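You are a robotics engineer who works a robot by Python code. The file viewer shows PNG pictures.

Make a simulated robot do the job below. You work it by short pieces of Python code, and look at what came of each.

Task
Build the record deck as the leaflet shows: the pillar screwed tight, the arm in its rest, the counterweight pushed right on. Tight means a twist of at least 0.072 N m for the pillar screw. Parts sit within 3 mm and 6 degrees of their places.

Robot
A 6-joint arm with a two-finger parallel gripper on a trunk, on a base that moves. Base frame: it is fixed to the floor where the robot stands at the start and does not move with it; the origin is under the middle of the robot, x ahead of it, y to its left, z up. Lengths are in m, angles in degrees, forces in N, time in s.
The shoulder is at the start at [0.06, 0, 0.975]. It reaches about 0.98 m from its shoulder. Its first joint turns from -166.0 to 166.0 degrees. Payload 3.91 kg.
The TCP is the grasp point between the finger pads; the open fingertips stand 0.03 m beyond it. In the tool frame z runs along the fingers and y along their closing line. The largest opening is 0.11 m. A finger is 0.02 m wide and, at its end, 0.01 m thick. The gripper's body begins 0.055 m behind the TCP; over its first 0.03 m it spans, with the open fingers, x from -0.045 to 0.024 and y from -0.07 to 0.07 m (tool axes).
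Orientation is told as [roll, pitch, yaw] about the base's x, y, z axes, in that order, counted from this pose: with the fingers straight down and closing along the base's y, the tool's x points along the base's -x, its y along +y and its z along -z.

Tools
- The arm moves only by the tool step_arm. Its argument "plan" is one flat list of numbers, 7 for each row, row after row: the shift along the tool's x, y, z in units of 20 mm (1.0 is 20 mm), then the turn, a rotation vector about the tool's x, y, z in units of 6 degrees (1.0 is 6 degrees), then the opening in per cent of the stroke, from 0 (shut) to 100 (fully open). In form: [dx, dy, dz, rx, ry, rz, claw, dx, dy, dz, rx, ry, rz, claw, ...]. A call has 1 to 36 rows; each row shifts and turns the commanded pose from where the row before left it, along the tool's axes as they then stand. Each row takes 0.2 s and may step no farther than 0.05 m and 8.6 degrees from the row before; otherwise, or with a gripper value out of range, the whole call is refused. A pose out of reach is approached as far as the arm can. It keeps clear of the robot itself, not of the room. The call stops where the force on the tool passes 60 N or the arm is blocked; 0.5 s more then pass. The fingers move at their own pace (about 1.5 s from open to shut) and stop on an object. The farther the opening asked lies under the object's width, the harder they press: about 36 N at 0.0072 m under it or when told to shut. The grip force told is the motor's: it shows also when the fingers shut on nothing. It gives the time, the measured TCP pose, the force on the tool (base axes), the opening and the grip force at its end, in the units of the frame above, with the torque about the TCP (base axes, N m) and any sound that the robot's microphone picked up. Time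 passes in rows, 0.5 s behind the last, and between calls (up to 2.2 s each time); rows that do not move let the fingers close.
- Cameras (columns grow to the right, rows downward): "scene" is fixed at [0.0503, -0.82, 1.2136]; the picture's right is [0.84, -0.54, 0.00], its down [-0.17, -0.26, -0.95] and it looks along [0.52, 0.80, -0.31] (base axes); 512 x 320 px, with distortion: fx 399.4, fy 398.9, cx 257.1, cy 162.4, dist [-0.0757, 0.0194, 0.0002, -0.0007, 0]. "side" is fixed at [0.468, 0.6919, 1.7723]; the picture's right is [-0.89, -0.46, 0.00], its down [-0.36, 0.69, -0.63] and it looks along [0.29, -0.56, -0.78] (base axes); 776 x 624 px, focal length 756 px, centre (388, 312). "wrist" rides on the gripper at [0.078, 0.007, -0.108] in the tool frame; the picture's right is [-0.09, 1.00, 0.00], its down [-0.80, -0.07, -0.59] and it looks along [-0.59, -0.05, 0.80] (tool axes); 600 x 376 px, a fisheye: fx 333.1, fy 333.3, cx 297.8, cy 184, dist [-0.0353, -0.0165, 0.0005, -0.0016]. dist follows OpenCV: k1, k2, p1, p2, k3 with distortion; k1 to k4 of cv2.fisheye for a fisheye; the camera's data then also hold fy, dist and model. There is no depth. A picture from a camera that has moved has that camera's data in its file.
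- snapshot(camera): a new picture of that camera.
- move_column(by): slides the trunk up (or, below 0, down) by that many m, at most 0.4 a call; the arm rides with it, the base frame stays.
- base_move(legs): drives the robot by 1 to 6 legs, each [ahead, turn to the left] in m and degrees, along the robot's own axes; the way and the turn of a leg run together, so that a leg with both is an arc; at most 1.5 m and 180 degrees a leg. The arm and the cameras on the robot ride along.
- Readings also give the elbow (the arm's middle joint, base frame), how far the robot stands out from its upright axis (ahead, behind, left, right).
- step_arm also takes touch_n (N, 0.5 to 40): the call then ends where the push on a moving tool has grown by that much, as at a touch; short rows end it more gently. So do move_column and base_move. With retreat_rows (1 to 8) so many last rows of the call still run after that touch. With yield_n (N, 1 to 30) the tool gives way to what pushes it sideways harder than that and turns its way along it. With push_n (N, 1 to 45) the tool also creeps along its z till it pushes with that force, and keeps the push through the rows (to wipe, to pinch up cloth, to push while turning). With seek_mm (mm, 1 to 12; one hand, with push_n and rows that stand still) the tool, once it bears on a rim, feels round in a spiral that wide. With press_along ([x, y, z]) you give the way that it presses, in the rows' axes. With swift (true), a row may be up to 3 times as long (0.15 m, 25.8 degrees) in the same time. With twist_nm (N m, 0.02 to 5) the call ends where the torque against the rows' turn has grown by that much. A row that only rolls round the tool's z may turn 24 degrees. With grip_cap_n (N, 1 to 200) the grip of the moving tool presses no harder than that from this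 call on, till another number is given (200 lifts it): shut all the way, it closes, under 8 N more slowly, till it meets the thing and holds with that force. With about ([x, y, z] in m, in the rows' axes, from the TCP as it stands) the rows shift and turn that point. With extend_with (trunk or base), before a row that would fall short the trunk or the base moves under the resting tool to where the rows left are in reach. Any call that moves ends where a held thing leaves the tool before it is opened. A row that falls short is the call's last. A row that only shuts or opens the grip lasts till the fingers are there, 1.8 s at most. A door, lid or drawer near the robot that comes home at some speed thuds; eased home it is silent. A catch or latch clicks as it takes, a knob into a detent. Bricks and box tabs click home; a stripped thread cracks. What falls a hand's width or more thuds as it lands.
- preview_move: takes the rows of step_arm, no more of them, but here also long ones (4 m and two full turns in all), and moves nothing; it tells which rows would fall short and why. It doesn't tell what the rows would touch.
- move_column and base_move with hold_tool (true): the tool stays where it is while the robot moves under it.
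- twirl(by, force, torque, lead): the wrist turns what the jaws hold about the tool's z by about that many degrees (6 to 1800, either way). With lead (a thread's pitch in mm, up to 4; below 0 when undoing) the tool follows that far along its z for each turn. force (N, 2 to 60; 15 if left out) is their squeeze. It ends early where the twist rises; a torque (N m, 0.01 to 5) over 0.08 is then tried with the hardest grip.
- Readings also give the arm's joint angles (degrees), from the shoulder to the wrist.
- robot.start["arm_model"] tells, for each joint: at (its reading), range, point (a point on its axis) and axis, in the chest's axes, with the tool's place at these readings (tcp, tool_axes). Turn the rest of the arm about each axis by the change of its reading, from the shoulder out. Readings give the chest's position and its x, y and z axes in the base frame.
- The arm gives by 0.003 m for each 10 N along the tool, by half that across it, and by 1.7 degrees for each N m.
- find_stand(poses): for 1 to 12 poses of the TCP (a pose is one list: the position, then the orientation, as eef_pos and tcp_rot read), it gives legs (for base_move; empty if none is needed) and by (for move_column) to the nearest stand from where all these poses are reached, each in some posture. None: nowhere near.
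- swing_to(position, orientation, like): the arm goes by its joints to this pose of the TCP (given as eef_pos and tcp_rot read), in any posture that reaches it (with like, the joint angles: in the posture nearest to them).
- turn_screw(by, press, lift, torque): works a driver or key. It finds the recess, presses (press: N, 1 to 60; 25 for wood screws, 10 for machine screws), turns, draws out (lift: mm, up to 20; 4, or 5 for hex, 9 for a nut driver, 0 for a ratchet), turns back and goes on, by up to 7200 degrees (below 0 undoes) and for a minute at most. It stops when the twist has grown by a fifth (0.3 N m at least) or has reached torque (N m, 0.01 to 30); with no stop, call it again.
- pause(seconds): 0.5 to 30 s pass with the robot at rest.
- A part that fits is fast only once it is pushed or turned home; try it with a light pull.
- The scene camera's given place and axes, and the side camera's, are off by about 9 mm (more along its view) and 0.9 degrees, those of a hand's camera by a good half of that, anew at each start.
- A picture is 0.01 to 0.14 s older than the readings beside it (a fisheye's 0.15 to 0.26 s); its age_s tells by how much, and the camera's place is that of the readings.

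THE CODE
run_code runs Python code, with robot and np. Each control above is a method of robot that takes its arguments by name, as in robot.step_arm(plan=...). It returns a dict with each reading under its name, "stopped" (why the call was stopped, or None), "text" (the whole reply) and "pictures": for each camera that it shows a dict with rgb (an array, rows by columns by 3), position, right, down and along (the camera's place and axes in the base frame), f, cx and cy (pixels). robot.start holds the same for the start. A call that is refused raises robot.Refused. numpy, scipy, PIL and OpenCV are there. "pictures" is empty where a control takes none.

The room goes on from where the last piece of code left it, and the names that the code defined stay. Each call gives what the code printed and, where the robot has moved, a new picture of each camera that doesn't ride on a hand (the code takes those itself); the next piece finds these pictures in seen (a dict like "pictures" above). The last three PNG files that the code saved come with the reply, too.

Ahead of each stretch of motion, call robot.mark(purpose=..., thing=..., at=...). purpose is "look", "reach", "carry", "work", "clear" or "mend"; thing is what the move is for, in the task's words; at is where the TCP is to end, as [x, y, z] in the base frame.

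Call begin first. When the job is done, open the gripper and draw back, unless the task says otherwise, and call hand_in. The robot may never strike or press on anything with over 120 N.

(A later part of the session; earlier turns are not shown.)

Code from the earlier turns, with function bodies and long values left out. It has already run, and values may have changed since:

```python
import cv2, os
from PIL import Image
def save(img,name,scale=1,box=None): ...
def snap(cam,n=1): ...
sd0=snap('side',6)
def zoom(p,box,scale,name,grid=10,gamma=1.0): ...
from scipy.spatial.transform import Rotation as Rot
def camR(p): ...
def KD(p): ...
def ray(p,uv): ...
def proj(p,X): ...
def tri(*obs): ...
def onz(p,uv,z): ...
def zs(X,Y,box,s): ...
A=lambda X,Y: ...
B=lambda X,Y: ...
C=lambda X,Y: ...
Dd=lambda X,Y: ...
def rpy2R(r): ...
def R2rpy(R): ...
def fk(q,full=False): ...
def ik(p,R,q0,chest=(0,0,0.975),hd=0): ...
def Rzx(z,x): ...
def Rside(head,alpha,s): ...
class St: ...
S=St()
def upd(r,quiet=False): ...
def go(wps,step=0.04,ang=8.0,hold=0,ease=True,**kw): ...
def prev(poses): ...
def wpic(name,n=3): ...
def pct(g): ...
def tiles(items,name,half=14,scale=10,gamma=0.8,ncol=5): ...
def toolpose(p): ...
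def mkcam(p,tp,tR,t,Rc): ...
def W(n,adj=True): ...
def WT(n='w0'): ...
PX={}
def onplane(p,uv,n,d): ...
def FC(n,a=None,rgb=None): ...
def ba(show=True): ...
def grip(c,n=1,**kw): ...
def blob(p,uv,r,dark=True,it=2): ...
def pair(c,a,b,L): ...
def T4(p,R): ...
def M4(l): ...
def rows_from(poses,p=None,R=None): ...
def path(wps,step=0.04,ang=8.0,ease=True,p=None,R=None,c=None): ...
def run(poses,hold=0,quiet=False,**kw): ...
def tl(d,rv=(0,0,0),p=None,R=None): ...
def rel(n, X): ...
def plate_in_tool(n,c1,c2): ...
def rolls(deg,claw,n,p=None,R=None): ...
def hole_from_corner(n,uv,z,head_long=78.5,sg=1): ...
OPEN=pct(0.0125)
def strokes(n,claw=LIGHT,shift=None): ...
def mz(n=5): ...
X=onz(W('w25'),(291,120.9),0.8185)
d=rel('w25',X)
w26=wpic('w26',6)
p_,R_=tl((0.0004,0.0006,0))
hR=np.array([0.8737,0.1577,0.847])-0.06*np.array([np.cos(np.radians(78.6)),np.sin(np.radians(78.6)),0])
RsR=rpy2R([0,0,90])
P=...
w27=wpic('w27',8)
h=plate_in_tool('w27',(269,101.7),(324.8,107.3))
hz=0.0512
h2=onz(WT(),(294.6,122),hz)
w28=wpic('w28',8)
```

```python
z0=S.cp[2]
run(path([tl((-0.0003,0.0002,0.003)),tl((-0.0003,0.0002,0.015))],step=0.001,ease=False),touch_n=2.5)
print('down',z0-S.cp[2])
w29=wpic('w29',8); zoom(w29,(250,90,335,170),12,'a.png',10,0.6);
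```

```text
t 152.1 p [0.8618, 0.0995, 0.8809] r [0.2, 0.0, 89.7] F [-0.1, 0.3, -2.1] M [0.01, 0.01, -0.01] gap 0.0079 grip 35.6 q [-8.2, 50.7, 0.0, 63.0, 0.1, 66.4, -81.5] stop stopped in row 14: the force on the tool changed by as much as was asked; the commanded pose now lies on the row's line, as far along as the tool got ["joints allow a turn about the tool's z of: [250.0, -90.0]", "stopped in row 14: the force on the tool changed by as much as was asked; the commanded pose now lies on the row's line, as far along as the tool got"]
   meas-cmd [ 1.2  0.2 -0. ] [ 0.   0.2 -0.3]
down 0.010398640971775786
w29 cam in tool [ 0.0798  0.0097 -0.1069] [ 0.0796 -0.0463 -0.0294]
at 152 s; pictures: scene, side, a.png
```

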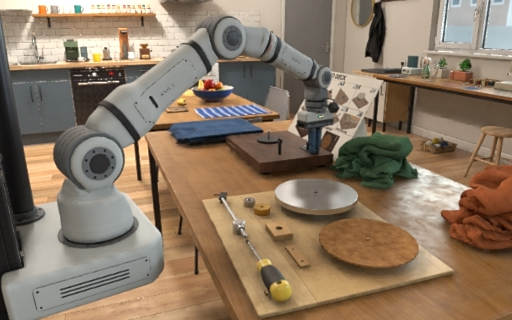

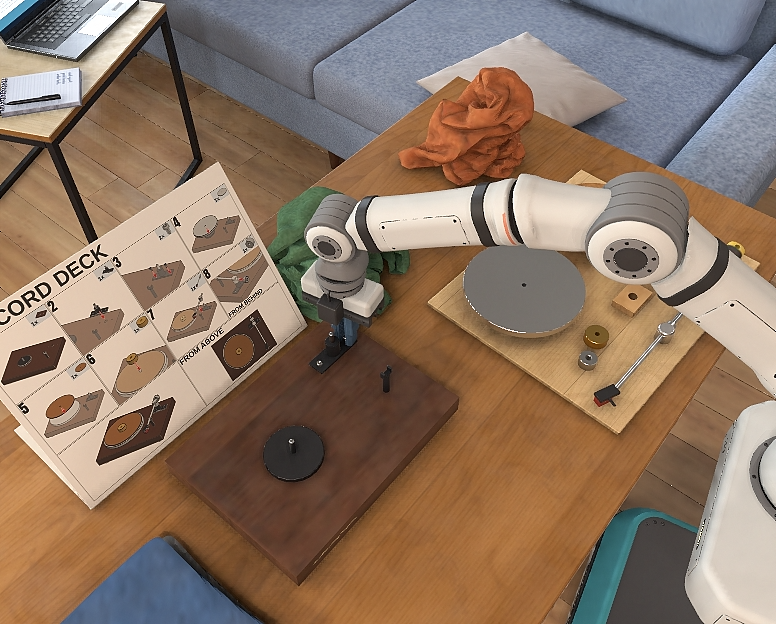

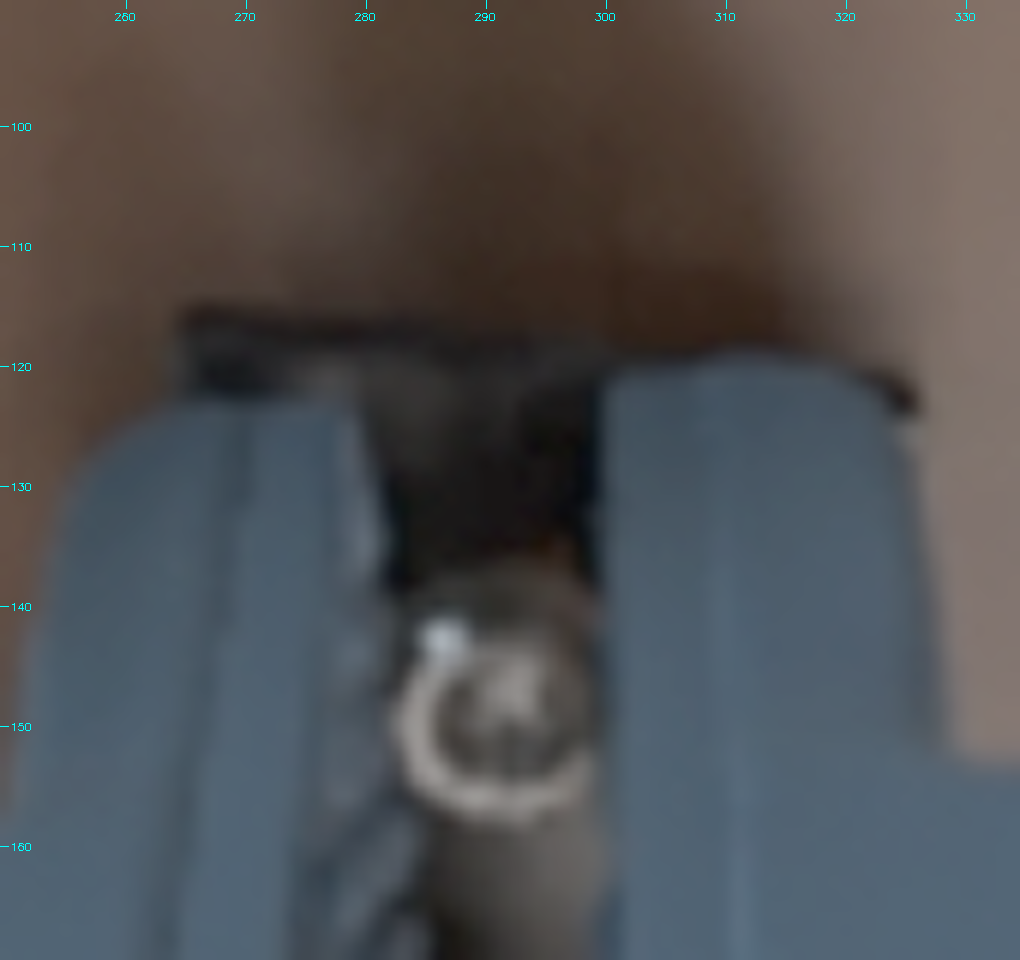

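```python
robot.mark(purpose='work',thing='pillar screw',at=S.p.tolist())
HARD=pct(0.001)
pc=S.cp+[0,0.0003,-0.0008]
P=rolls(56,0,4,pc); R_end=P[-1][1]; R_beg=R_end@Rot.from_rotvec([0,0,np.radians(-90)]).as_matrix(); P+=[(pc,R_end,OPEN)]
S_cp=S.cp; S.cp=pc; P+=strokes(3,HARD); S.cp=S_cp
r=run(P,twist_nm=0.07,hold=1)
T=[('0',wpic('tmp',4),(292,132))]
if not r['stopped']:
    r=run(strokes(3,HARD),twist_nm=0.07); T.append(('1',wpic('tmp',4),(292,132)))
tiles(T,'a.png',32,8,0.6,2)
```

```text
t 156.0 p [0.8606, 0.0995, 0.8793] r [0.1, 0.0, 71.1] F [0.0, 0.3, 0.8] M [0.0, -0.01, 0.02] gap 0.0079 grip 35.9 q [-8.3, 50.8, 0.0, 63.0, 0.0, 66.3, -62.8] stop stopped in row 14: the torque grew by the amount asked; the commanded pose is now the measured one ["joints allow a turn about the tool's z of: [230.0, -110.0]", 'stopped in row 14: the torque grew by the amount asked; the commanded pose is now the measured one']
   meas-cmd [ 0.  -0.1 -0.8] [0.03 0.09 0.  ]
tmp cam in tool [ 0.0783  0.0078 -0.1072] [ 0.0366 -0.0685 -0.0764]
at 156 s; pictures: scene, side, a.png
```

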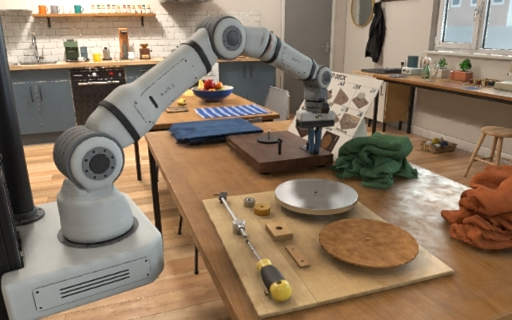

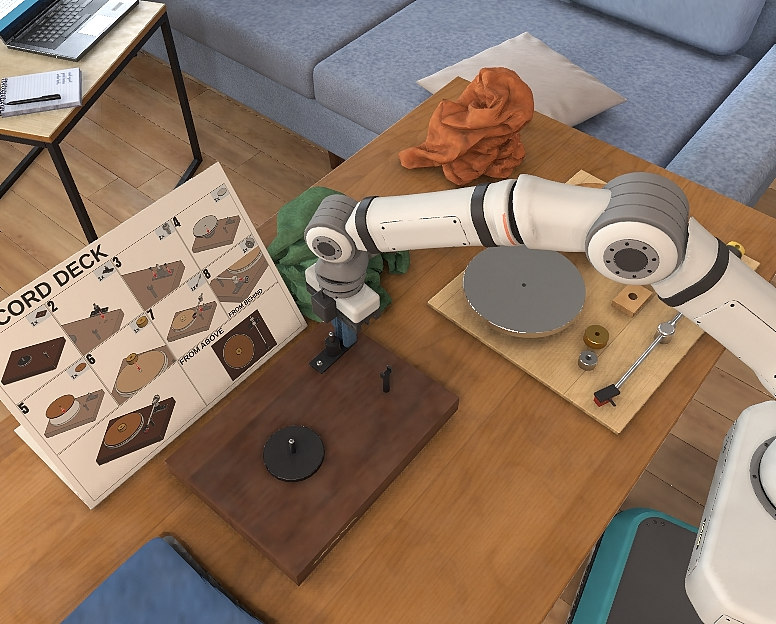

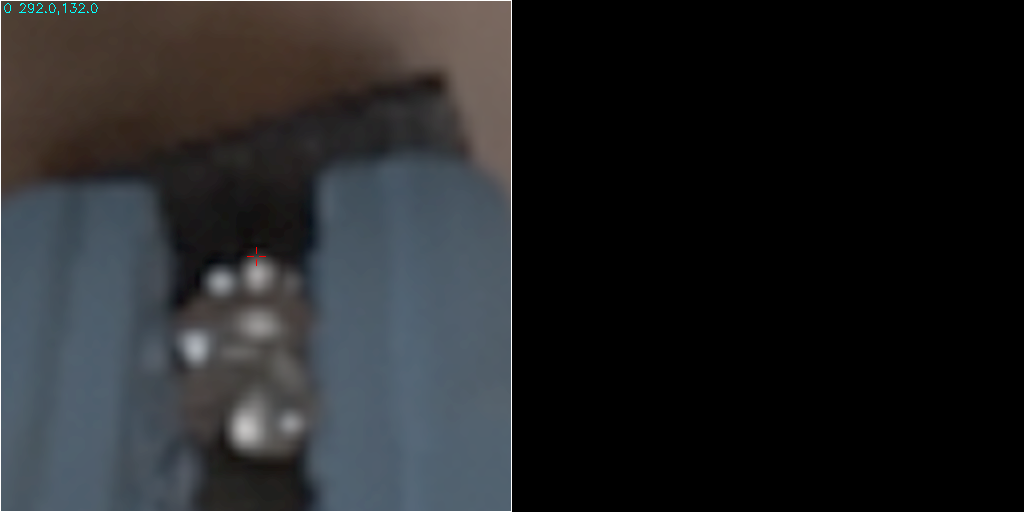

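```python
MID=pct(0.003)
S.cp=S.p.copy(); S.cR=S.R.copy()
R_end=rpy2R([0.05,0,33.7]); R_beg=R_end@Rot.from_rotvec([0,0,np.radians(-90)]).as_matrix()
pc=np.array([0.8607,0.0995,0.8804]); Rn=rpy2R([0.05,0,71.1])
P=[(S.cp.copy(),S.cR,OPEN),(pc,Rn,OPEN)]+rolls(-52.6,OPEN,3,pc,Rn)+[(pc,R_beg,MID)]+rolls(90,MID,4,pc,R_beg)+[(pc,R_end,OPEN)]
S_cp=S.cp; S.cp=pc; P+=strokes(2,MID); S.cp=S_cp
r=run(P,twist_nm=0.065); T=[('0',wpic('tmp',4),(292,132))]
for i in range(1,4):
    if r['stopped']: break
    r=run(strokes(3,MID),twist_nm=0.065); T.append((str(i),wpic('tmp',4),(292,132)))
tiles(T,'a.png',32,6,0.6,4)
```

```text
t 164.9 p [0.8607, 0.0993, 0.8797] r [-0.2, 0.0, 33.2] F [-0.3, 0.2, -0.8] M [0.01, -0.01, -0.01] gap 0.0129 grip 0.1 q [-8.3, 50.8, 0.0, 62.9, -0.1, 66.5, -24.9] stop None ["joints allow a turn about the tool's z of: [190.0, -140.0]"]
   meas-cmd [ 0.  -0.2 -0.7] [-0.21 -0.14 -0.5 ]
tmp cam in tool [ 0.078   0.0061 -0.1085] [-0.0755  0.0782 -0.0911]
t 174.0 p [0.8605, 0.0991, 0.8795] r [0.0, 0.0, 33.5] F [-0.5, 0.5, 0.5] M [-0.02, -0.01, -0.02] gap 0.0128 grip 0.2 q [-8.3, 50.7, 0.0, 63.1, -0.1, 66.2, -25.1] stop None ["joints allow a turn about the tool's z of: [190.0, -140.0]"]
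   meas-cmd [-0.2 -0.4 -0.9] [-0.04 -0.03 -0.2 ]
tmp cam in tool [ 0.0781  0.007  -0.1091] [0.1305 0.0314 0.1144]
t 182.7 p [0.8607, 0.0993, 0.8796] r [-0.2, 0.1, 33.4] F [-0.1, 0.6, 0.3] M [0.0, 0.0, -0.01] gap 0.0129 grip 0.1 q [-8.3, 50.7, 0.0, 62.9, -0.2, 66.3, -24.9] stop None ["joints allow a turn about the tool's z of: [190.0, -140.0]"]
   meas-cmd [ 0.  -0.2 -0.8] [-0.26 -0.05 -0.3 ]
tmp cam in tool [ 0.0781  0.0068 -0.1077] [-0.0732 -0.0706 -0.0133]
t 191.6 p [0.8609, 0.0998, 0.8797] r [-0.2, 0.0, 33.5] F [-1.1, 0.0, 0.1] M [-0.02, 0.0, 0.0] gap 0.0129 grip 0.2 q [-8.4, 50.7, 0.0, 63.0, -0.3, 66.2, -25.0] stop None ["joints allow a turn about the tool's z of: [190.0, -140.0]"]
   meas-cmd [ 0.2  0.3 -0.7] [-0.21 -0.14 -0.2 ]
tmp cam in tool [ 0.078   0.007  -0.1077] [ 0.0755  0.0076 -0.1208]
at 192 s; pictures: scene, side, a.png
```

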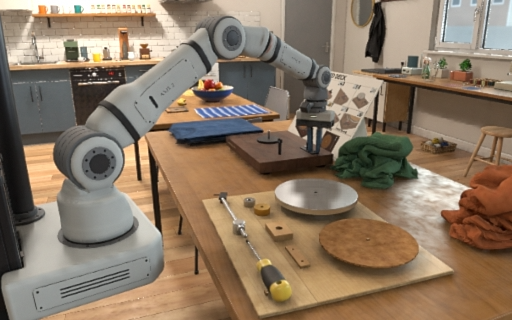

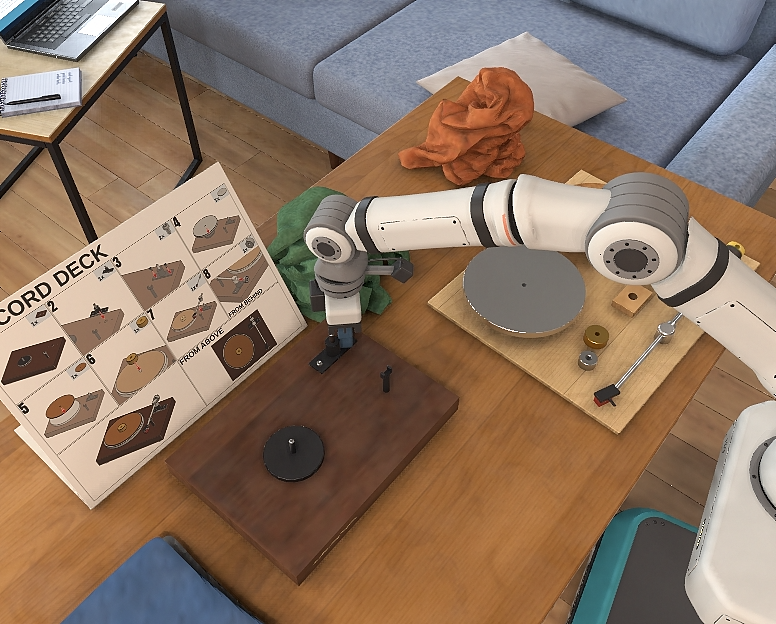

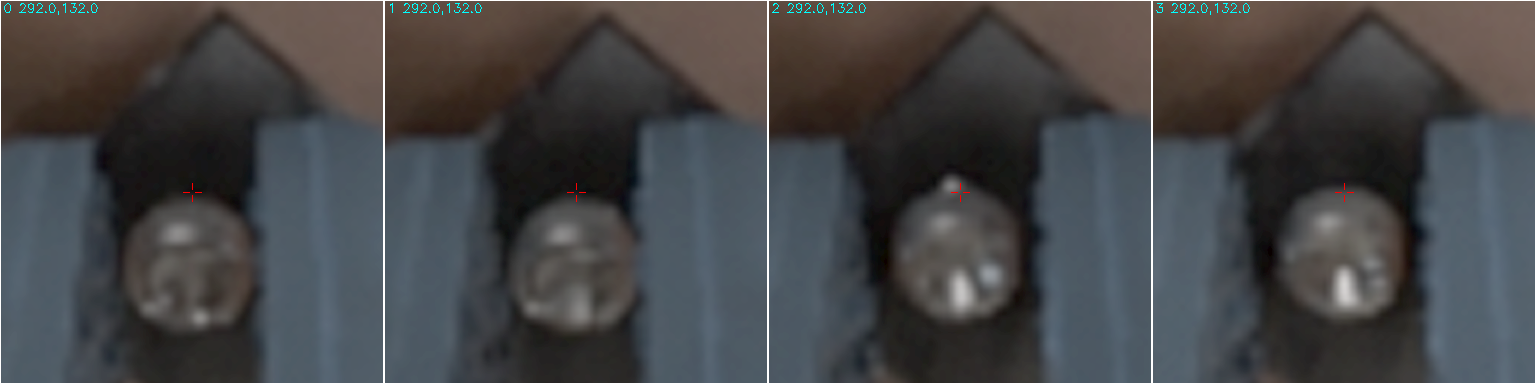

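```python
for i in range(4,8):
    r=run(strokes(3,MID),twist_nm=0.065); T.append((str(i),wpic('tmp',4),(292,132)))
    if r['stopped']: break
tiles(T,'a.png',32,6,0.6,4)
```

```text
t 200.3 p [0.8607, 0.0992, 0.8802] r [0.2, -0.2, 33.4] F [-0.4, 0.0, 0.2] M [-0.03, 0.01, 0.0] gap 0.0129 grip 0.0 q [-8.2, 50.6, 0.0, 63.2, 0.2, 66.1, -25.2] stop None ["joints allow a turn about the tool's z of: [190.0, -140.0]"]
   meas-cmd [ 0.  -0.3 -0.2] [ 0.24 -0.08 -0.3 ]
tmp cam in tool [ 0.0781  0.0072 -0.1081] [ 0.2092 -0.0939 -0.0265]
t 209.1 p [0.8609, 0.0993, 0.8802] r [-0.1, 0.0, 33.5] F [0.2, -0.1, -0.1] M [0.02, 0.01, 0.03] gap 0.0126 grip 0.0 q [-8.3, 50.7, 0.0, 63.0, -0.1, 66.3, -25.0] stop None ["joints allow a turn about the tool's z of: [190.0, -140.0]"]
   meas-cmd [ 0.2 -0.2 -0.2] [-0.12 -0.08 -0.2 ]
tmp cam in tool [ 0.0786  0.0073 -0.1085] [-0.0217 -0.1251  0.1525]
t 218.0 p [0.8609, 0.0997, 0.8805] r [0.1, 0.1, 33.4] F [-0.4, 0.1, 0.0] M [0.0, 0.0, -0.01] gap 0.0126 grip 0.1 q [-8.3, 50.7, 0.0, 62.8, 0.0, 66.5, -25.2] stop None ["joints allow a turn about the tool's z of: [190.0, -140.0]"]
   meas-cmd [0.2 0.2 0.1] [-0.01  0.11 -0.3 ]
tmp cam in tool [ 0.0792  0.0071 -0.1078] [ 0.0988 -0.0993 -0.112 ]
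t 226.3 p [0.8608, 0.0996, 0.8801] r [0.1, 0.1, 33.7] F [1.1, 0.4, 0.8] M [-0.01, 0.0, -0.04] gap 0.0131 grip 0.2 q [-8.4, 50.7, 0.0, 63.1, -0.1, 66.3, -25.2] stop None ["joints allow a turn about the tool's z of: [190.0, -140.0]"]
   meas-cmd [ 0.1  0.1 -0.3] [-0.01  0.11 -0.  ]
tmp cam in tool [ 0.0783  0.0074 -0.1067] [ 0.1146 -0.0753  0.1849]
at 226 s; pictures: scene, side, a.png
```

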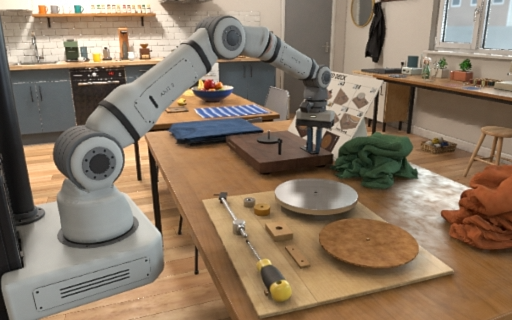

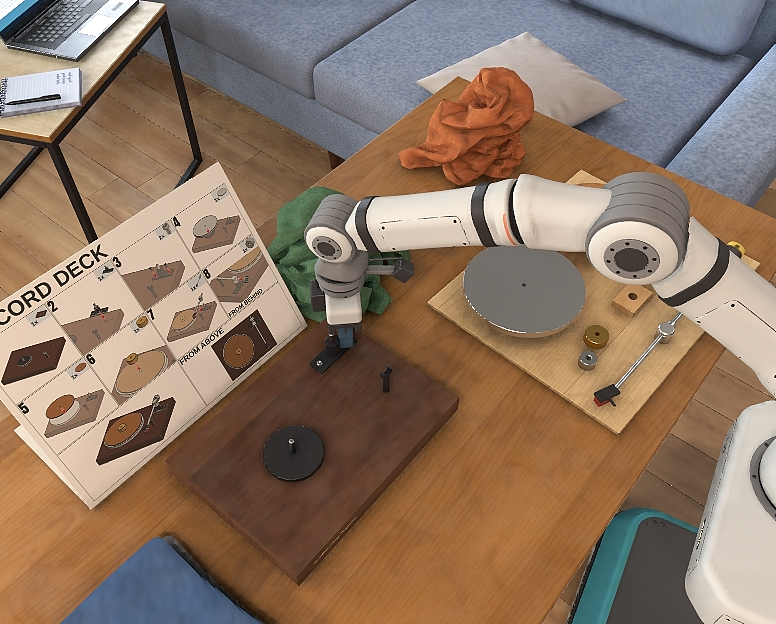

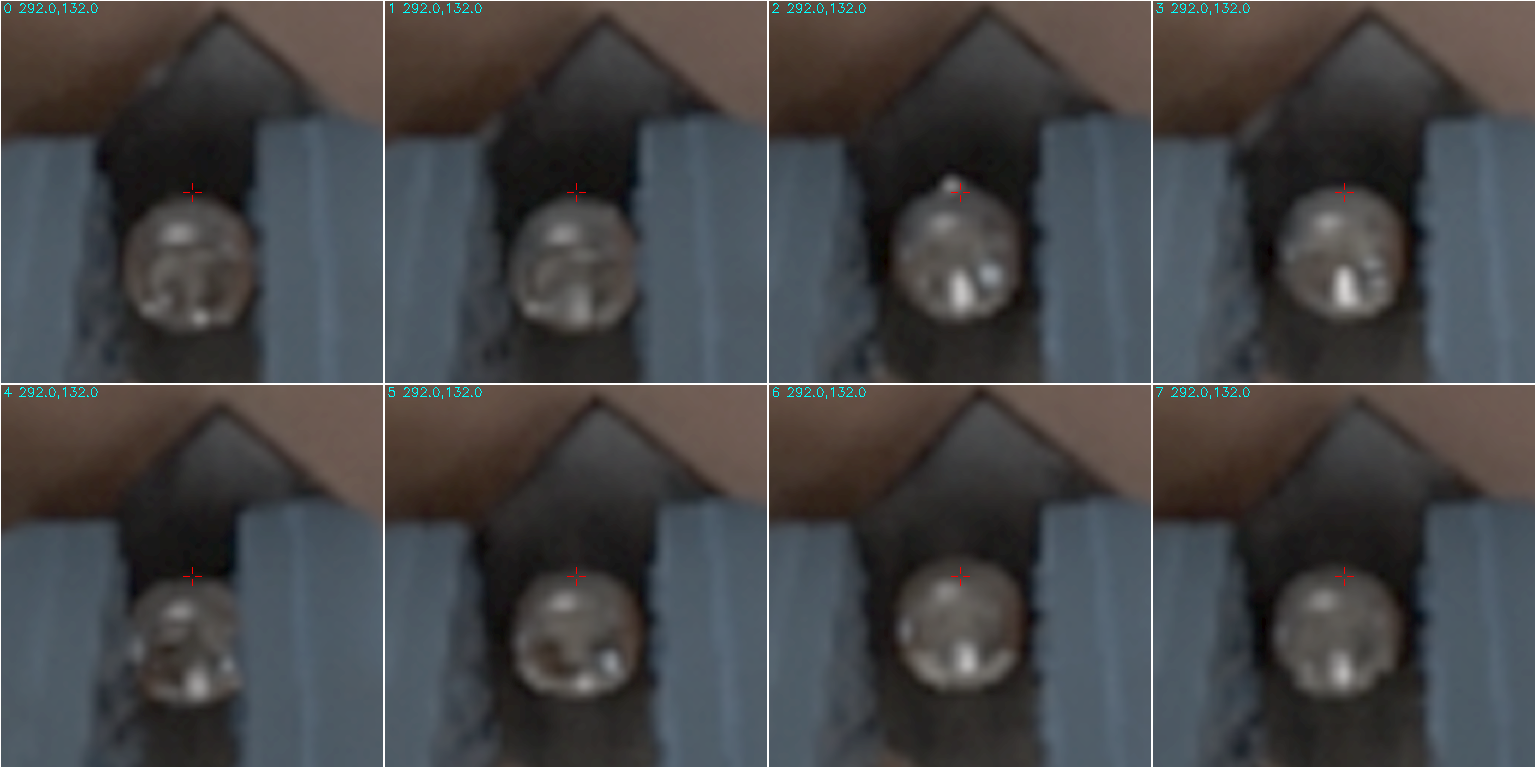

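```python
pk=S.cp+[0,0,-0.0003]
P=rolls(-80,OPEN,4,pk,S.cR); P+=[(pk,P[-1][1],0)]
r=run(P,twist_nm=0.2)
y0=S.last['tcp_rot'][2]
r=run(rolls(75,0,25,S.cp,S.cR),twist_nm=0.10); print('turned',y0-r['tcp_rot'][2])
w30=wpic('w30',8); zoom(w30,(250,90,335,170),12,'a.png',10,0.6);
```

```text
t 228.2 p [0.8598, 0.0986, 0.8796] r [0.4, 0.0, 113.5] F [-1.2, 0.3, -0.6] M [0.0, 0.0, 0.01] gap 0.0076 grip 36.3 q [-8.3, 50.8, 0.0, 62.8, -0.1, 66.7, -105.1] stop None ["joints allow a turn about the tool's z of: [270.0, -60.0]"]
   meas-cmd [-0.9 -0.9 -0.5] [-0.2   0.34 -0.2 ]
t 230.9 p [0.8598, 0.0988, 0.8796] r [0.2, 0.1, 90.4] F [-1.0, -0.7, 1.6] M [0.04, 0.02, 0.02] gap 0.0071 grip 36.2 q [-8.3, 50.8, 0.0, 62.8, -0.1, 66.6, -82.1] stop stopped in row 9: the torque grew by the amount asked; the commanded pose is now the measured one ["joints allow a turn about the tool's z of: [250.0, -90.0]", 'stopped in row 9: the torque grew by the amount asked; the commanded pose is now the measured one']
   meas-cmd [-0.9 -0.7 -0.5] [-0.14  0.17 -0.05]
turned 23.099999999999994
w30 cam in tool [ 0.0775  0.007  -0.1088] [-0.025   0.0099 -0.0794]
at 231 s; pictures: scene, side, a.png
```

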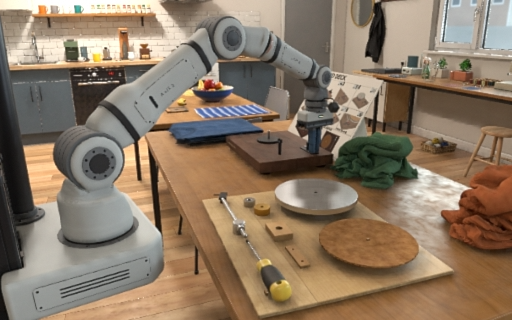

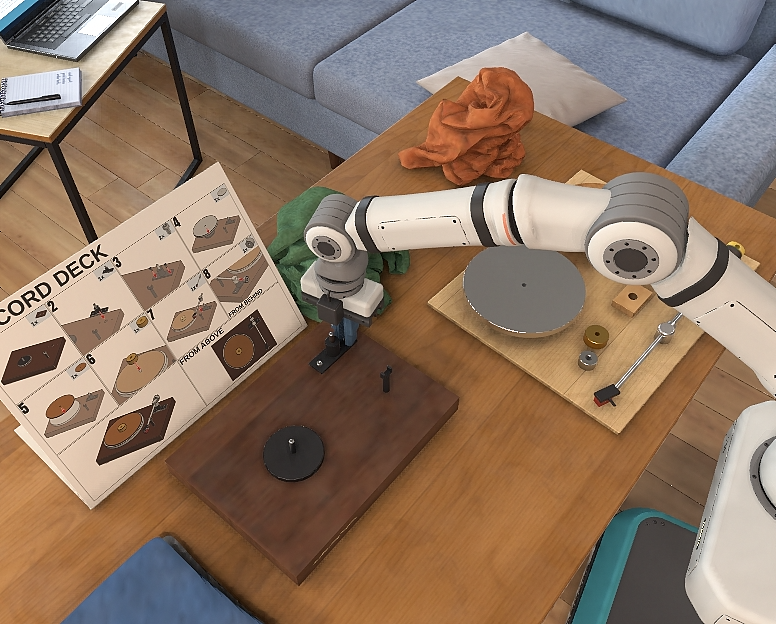

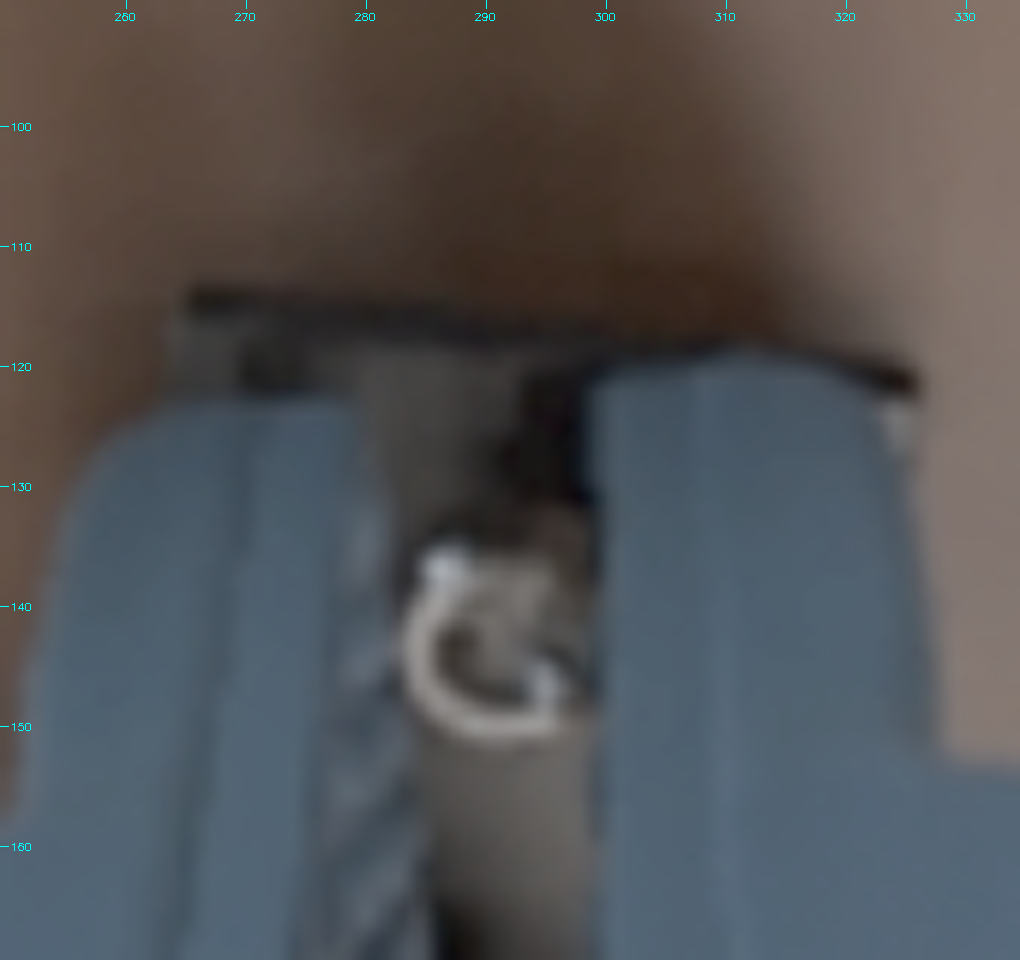

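```python
S.cp=S.p.copy(); S.cR=S.R.copy(); pk=S.cp+[0.0004,0.0002,0.0007]
r=run([(S.cp,S.cR,OPEN),(pk,S.cR,OPEN),(pk,S.cR,0),(pk,S.cR,0)])
y0=S.last['tcp_rot'][2]
r=run(rolls(40,0,16,S.cp,S.cR),twist_nm=0.095); print('turned',y0-r['tcp_rot'][2])
```

```text
t 232.4 p [0.8598, 0.0989, 0.88] r [0.2, 0.1, 90.5] F [-1.7, 1.5, 0.3] M [0.0, 0.0, 0.03] gap 0.0071 grip 36.0 q [-8.3, 50.8, 0.0, 62.7, -0.1, 66.7, -82.1] stop None ['mean force: [-1.49, 0.19, 0.17]', "joints allow a turn about the tool's z of: [250.0, -90.0]"]
   meas-cmd [-0.4 -0.1 -0.3] [ 0.  -0.   0.1]
t 233.3 p [0.8599, 0.0989, 0.88] r [0.4, 0.1, 88.1] F [-1.4, -0.3, 0.4] M [0.01, -0.04, 0.0] gap 0.0071 grip 36.3 q [-8.3, 50.9, 0.0, 62.5, -0.1, 67.0, -79.8] stop stopped in row 3: the torque grew by the amount asked; the commanded pose is now the measured one ["joints allow a turn about the tool's z of: [250.0, -90.0]", 'stopped in row 3: the torque grew by the amount asked; the commanded pose is now the measured one']
   meas-cmd [-0.3 -0.1 -0.3] [ 0.01  0.2  -0.05]
turned 2.4000000000000057
at 233 s; pictures: scene, side
```

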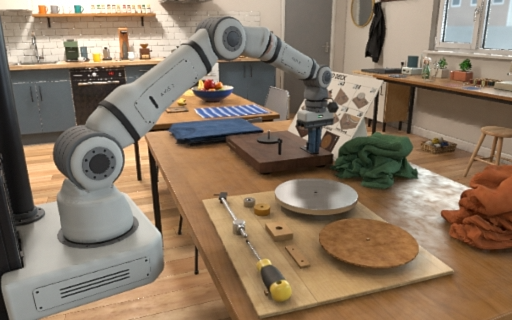

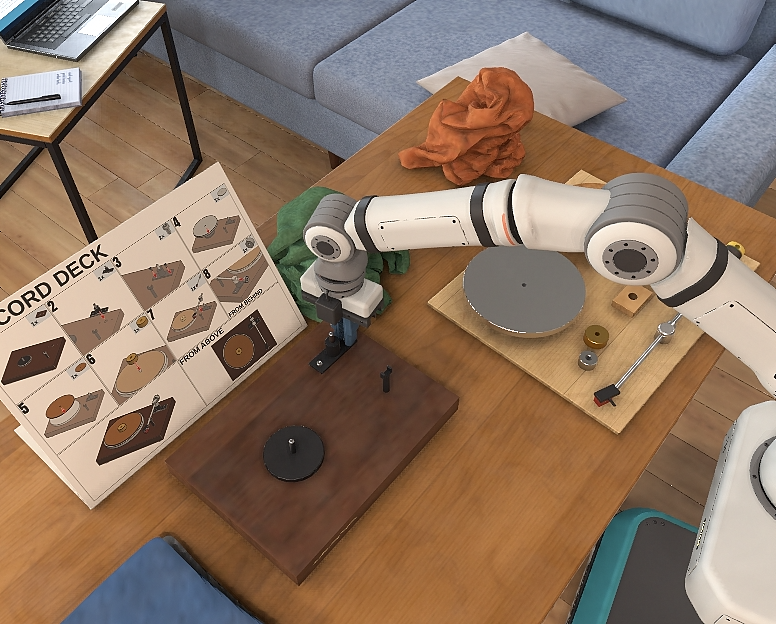

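```python
sdn=snap('side',6); scn=snap('scene',6)
def ph(a,b,box):
    x0,y0,x1,y1=box; A_=a[y0:y1,x0:x1].mean(2).astype(np.float32); B_=b[y0:y1,x0:x1].mean(2).astype(np.float32)
    w=np.eye(2,3,dtype=np.float32); cv2.findTransformECC(A_,B_,w,cv2.MOTION_TRANSLATION,(3,100,1e-6),None,1); return w[:,2]
for n,b in dict(sub=(255,420,330,490),NL=(280,560,320,595),NR=(440,385,470,420),plat=(455,235,540,340),leaf=(50,300,200,450)).items(): print(n,ph(sd0['rgb'],sdn['rgb'],b))
def circ(c,r,n=200): a=np.linspace(0,2*np.pi,n); return np.c_[c[0]+r*np.cos(a),c[1]+r*np.sin(a),np.full(n,c[2])]
def over(cam,curves,box,scale,name,gamma=0.8,rgb=None):
    c=zoom(cam['rgb'] if rgb is None else rgb,box,scale,name,20,gamma)
    for P,col in curves:
        Xc=(P-cam['position'])@camR(cam).T; uv=proj(cam,P[Xc[:,2]>0.01])
        for u,v in uv: cv2.circle(c,(int((u-box[0]+.5)*scale),int((v-box[1]+.5)*scale)),1,col,-1)
    Image.fromarray(c).save(name)
pc_=PX['plat']; mc_=PX['mat']
cur=[(circ(pc_,0.1),(255,0,0)),(circ(pc_-[0,0,0.012],0.1),(0,255,0)),(circ(mc_-[0,0,0.001],0.095),(255,0,0)),(circ(mc_-[0,0,0.004],0.095),(0,255,0))]
over(W('w9'),cur,(250,30,600,290),4,'a.png'); over(W('w2'),cur,(40,140,420,260),4,'b.png'); over(FC('sc'),cur,(265,170,430,280),8,'c.png')
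```

```text
sub [ 0.2979 -0.0923]
NL [ 0.0087 -0.0582]
NR [0.3051 0.3078]
plat [-0.0408  3.1243]
leaf [-0.0005 -0.0013]
at 233 s; pictures: a.png, b.png, c.png
```

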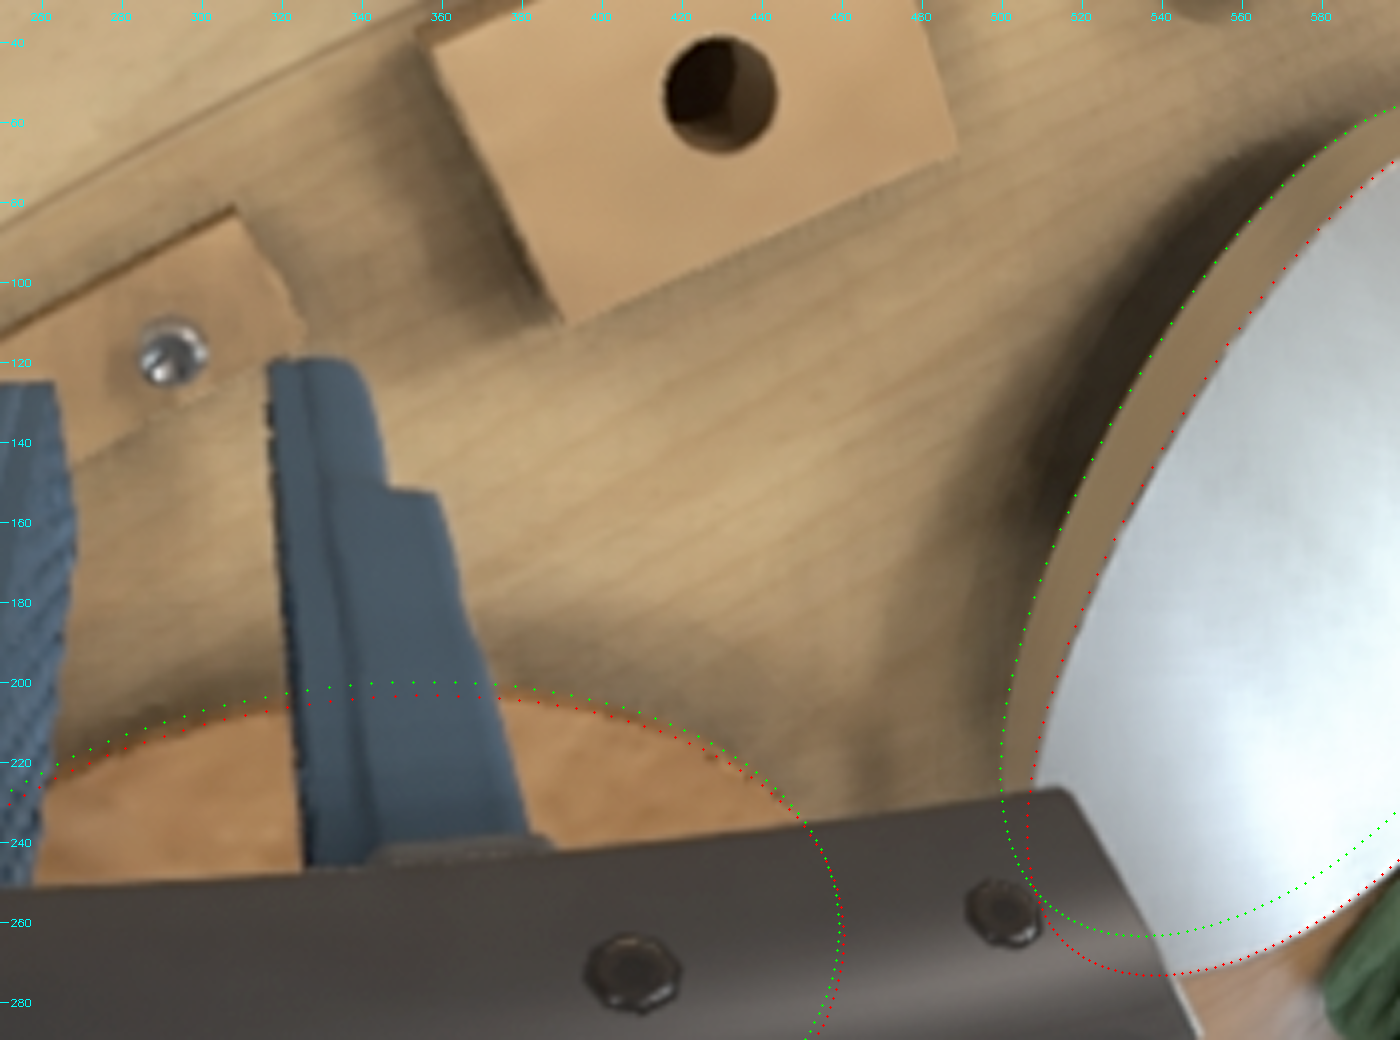

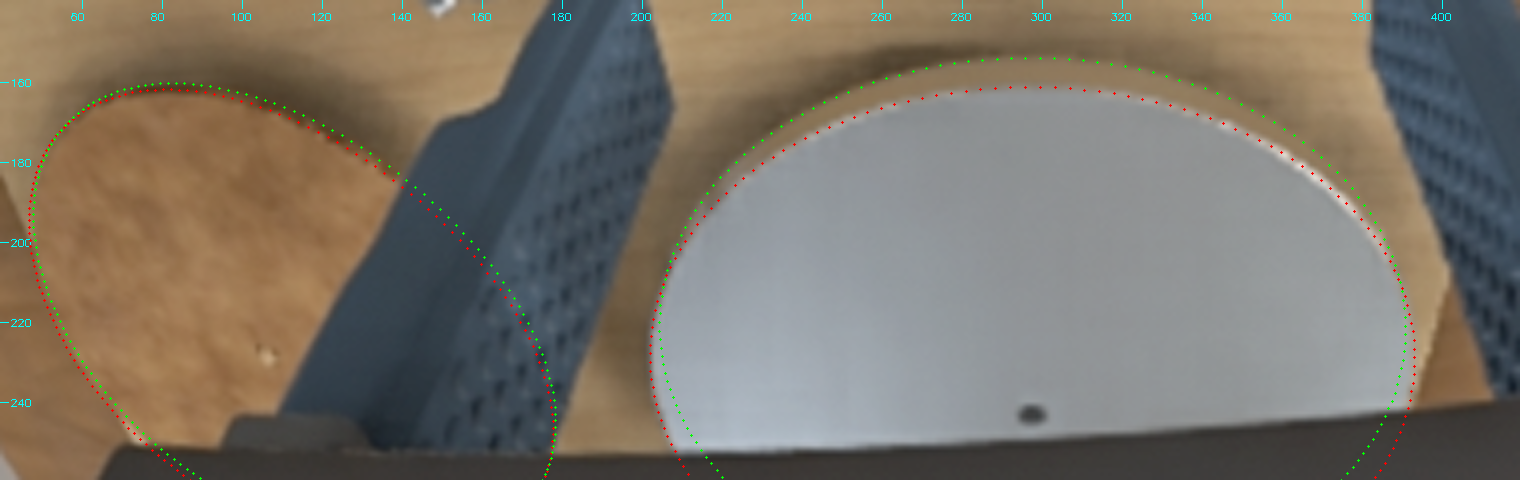

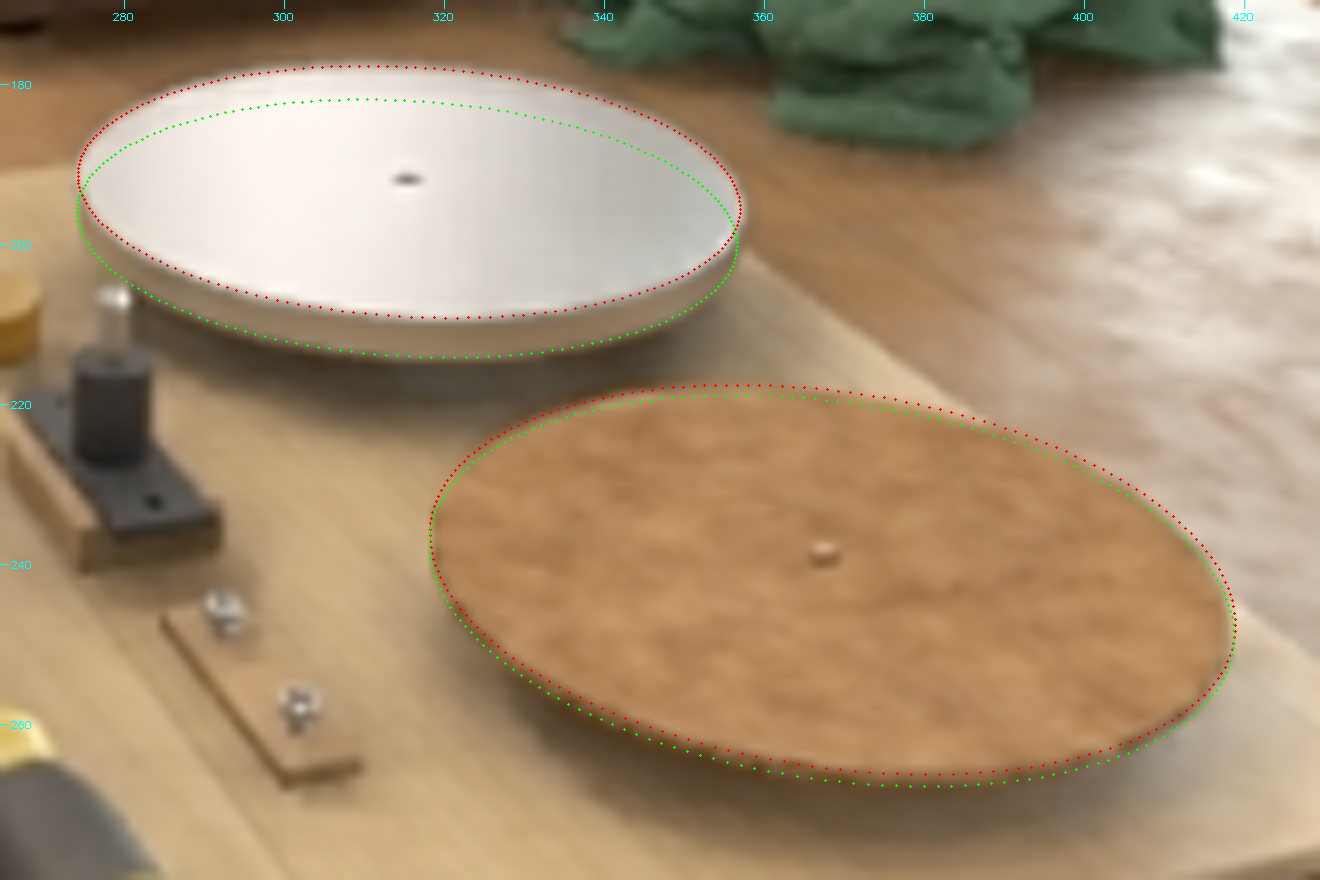

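```python
print('leaf corner',tri((FC('sd'),(307.3,325.8)),(W('w27'),(157.3,77)),(W('w12'),(397,180)),(W('w16'),(474,73))))
print('leaf corner2',tri((FC('sd'),(91,508)),(FC('sc'),(288,129.5))))
sp=PX['spin']; print(sp)
def vline(p,z0,z1): return np.c_[np.full(30,p[0]),np.full(30,p[1]),np.linspace(z0,z1,30)]
cur=[(circ([sp[0],sp[1],0.8535],0.04),(255,0,0)),(circ([sp[0],sp[1],0.8455],0.04),(0,255,0)),(vline(sp,0.8535,sp[2]),(0,255,255))]
over(W('w16'),cur,(0,20,110,190),6,'a.png',0.6); over(W('w2'),cur,(540,210,600,300),10,'b.png',0.6); over(FC('sc'),cur,(245,120,295,155),20,'c.png',0.6)
```

```text
leaf corner (array([0.9478, 0.0759, 0.8059]), [array([1.5, 0.2]), array([-1.8,  1.4]), array([-0.1, -0.3]), array([ 0.2, -1.7])])
leaf corner2 (array([1.0499, 0.4831, 0.8148]), [array([-2.4, -4.7]), array([-1.5,  0.9])])
[0.8315 0.3018 0.8792]
at 233 s; pictures: a.png, b.png, c.png
```

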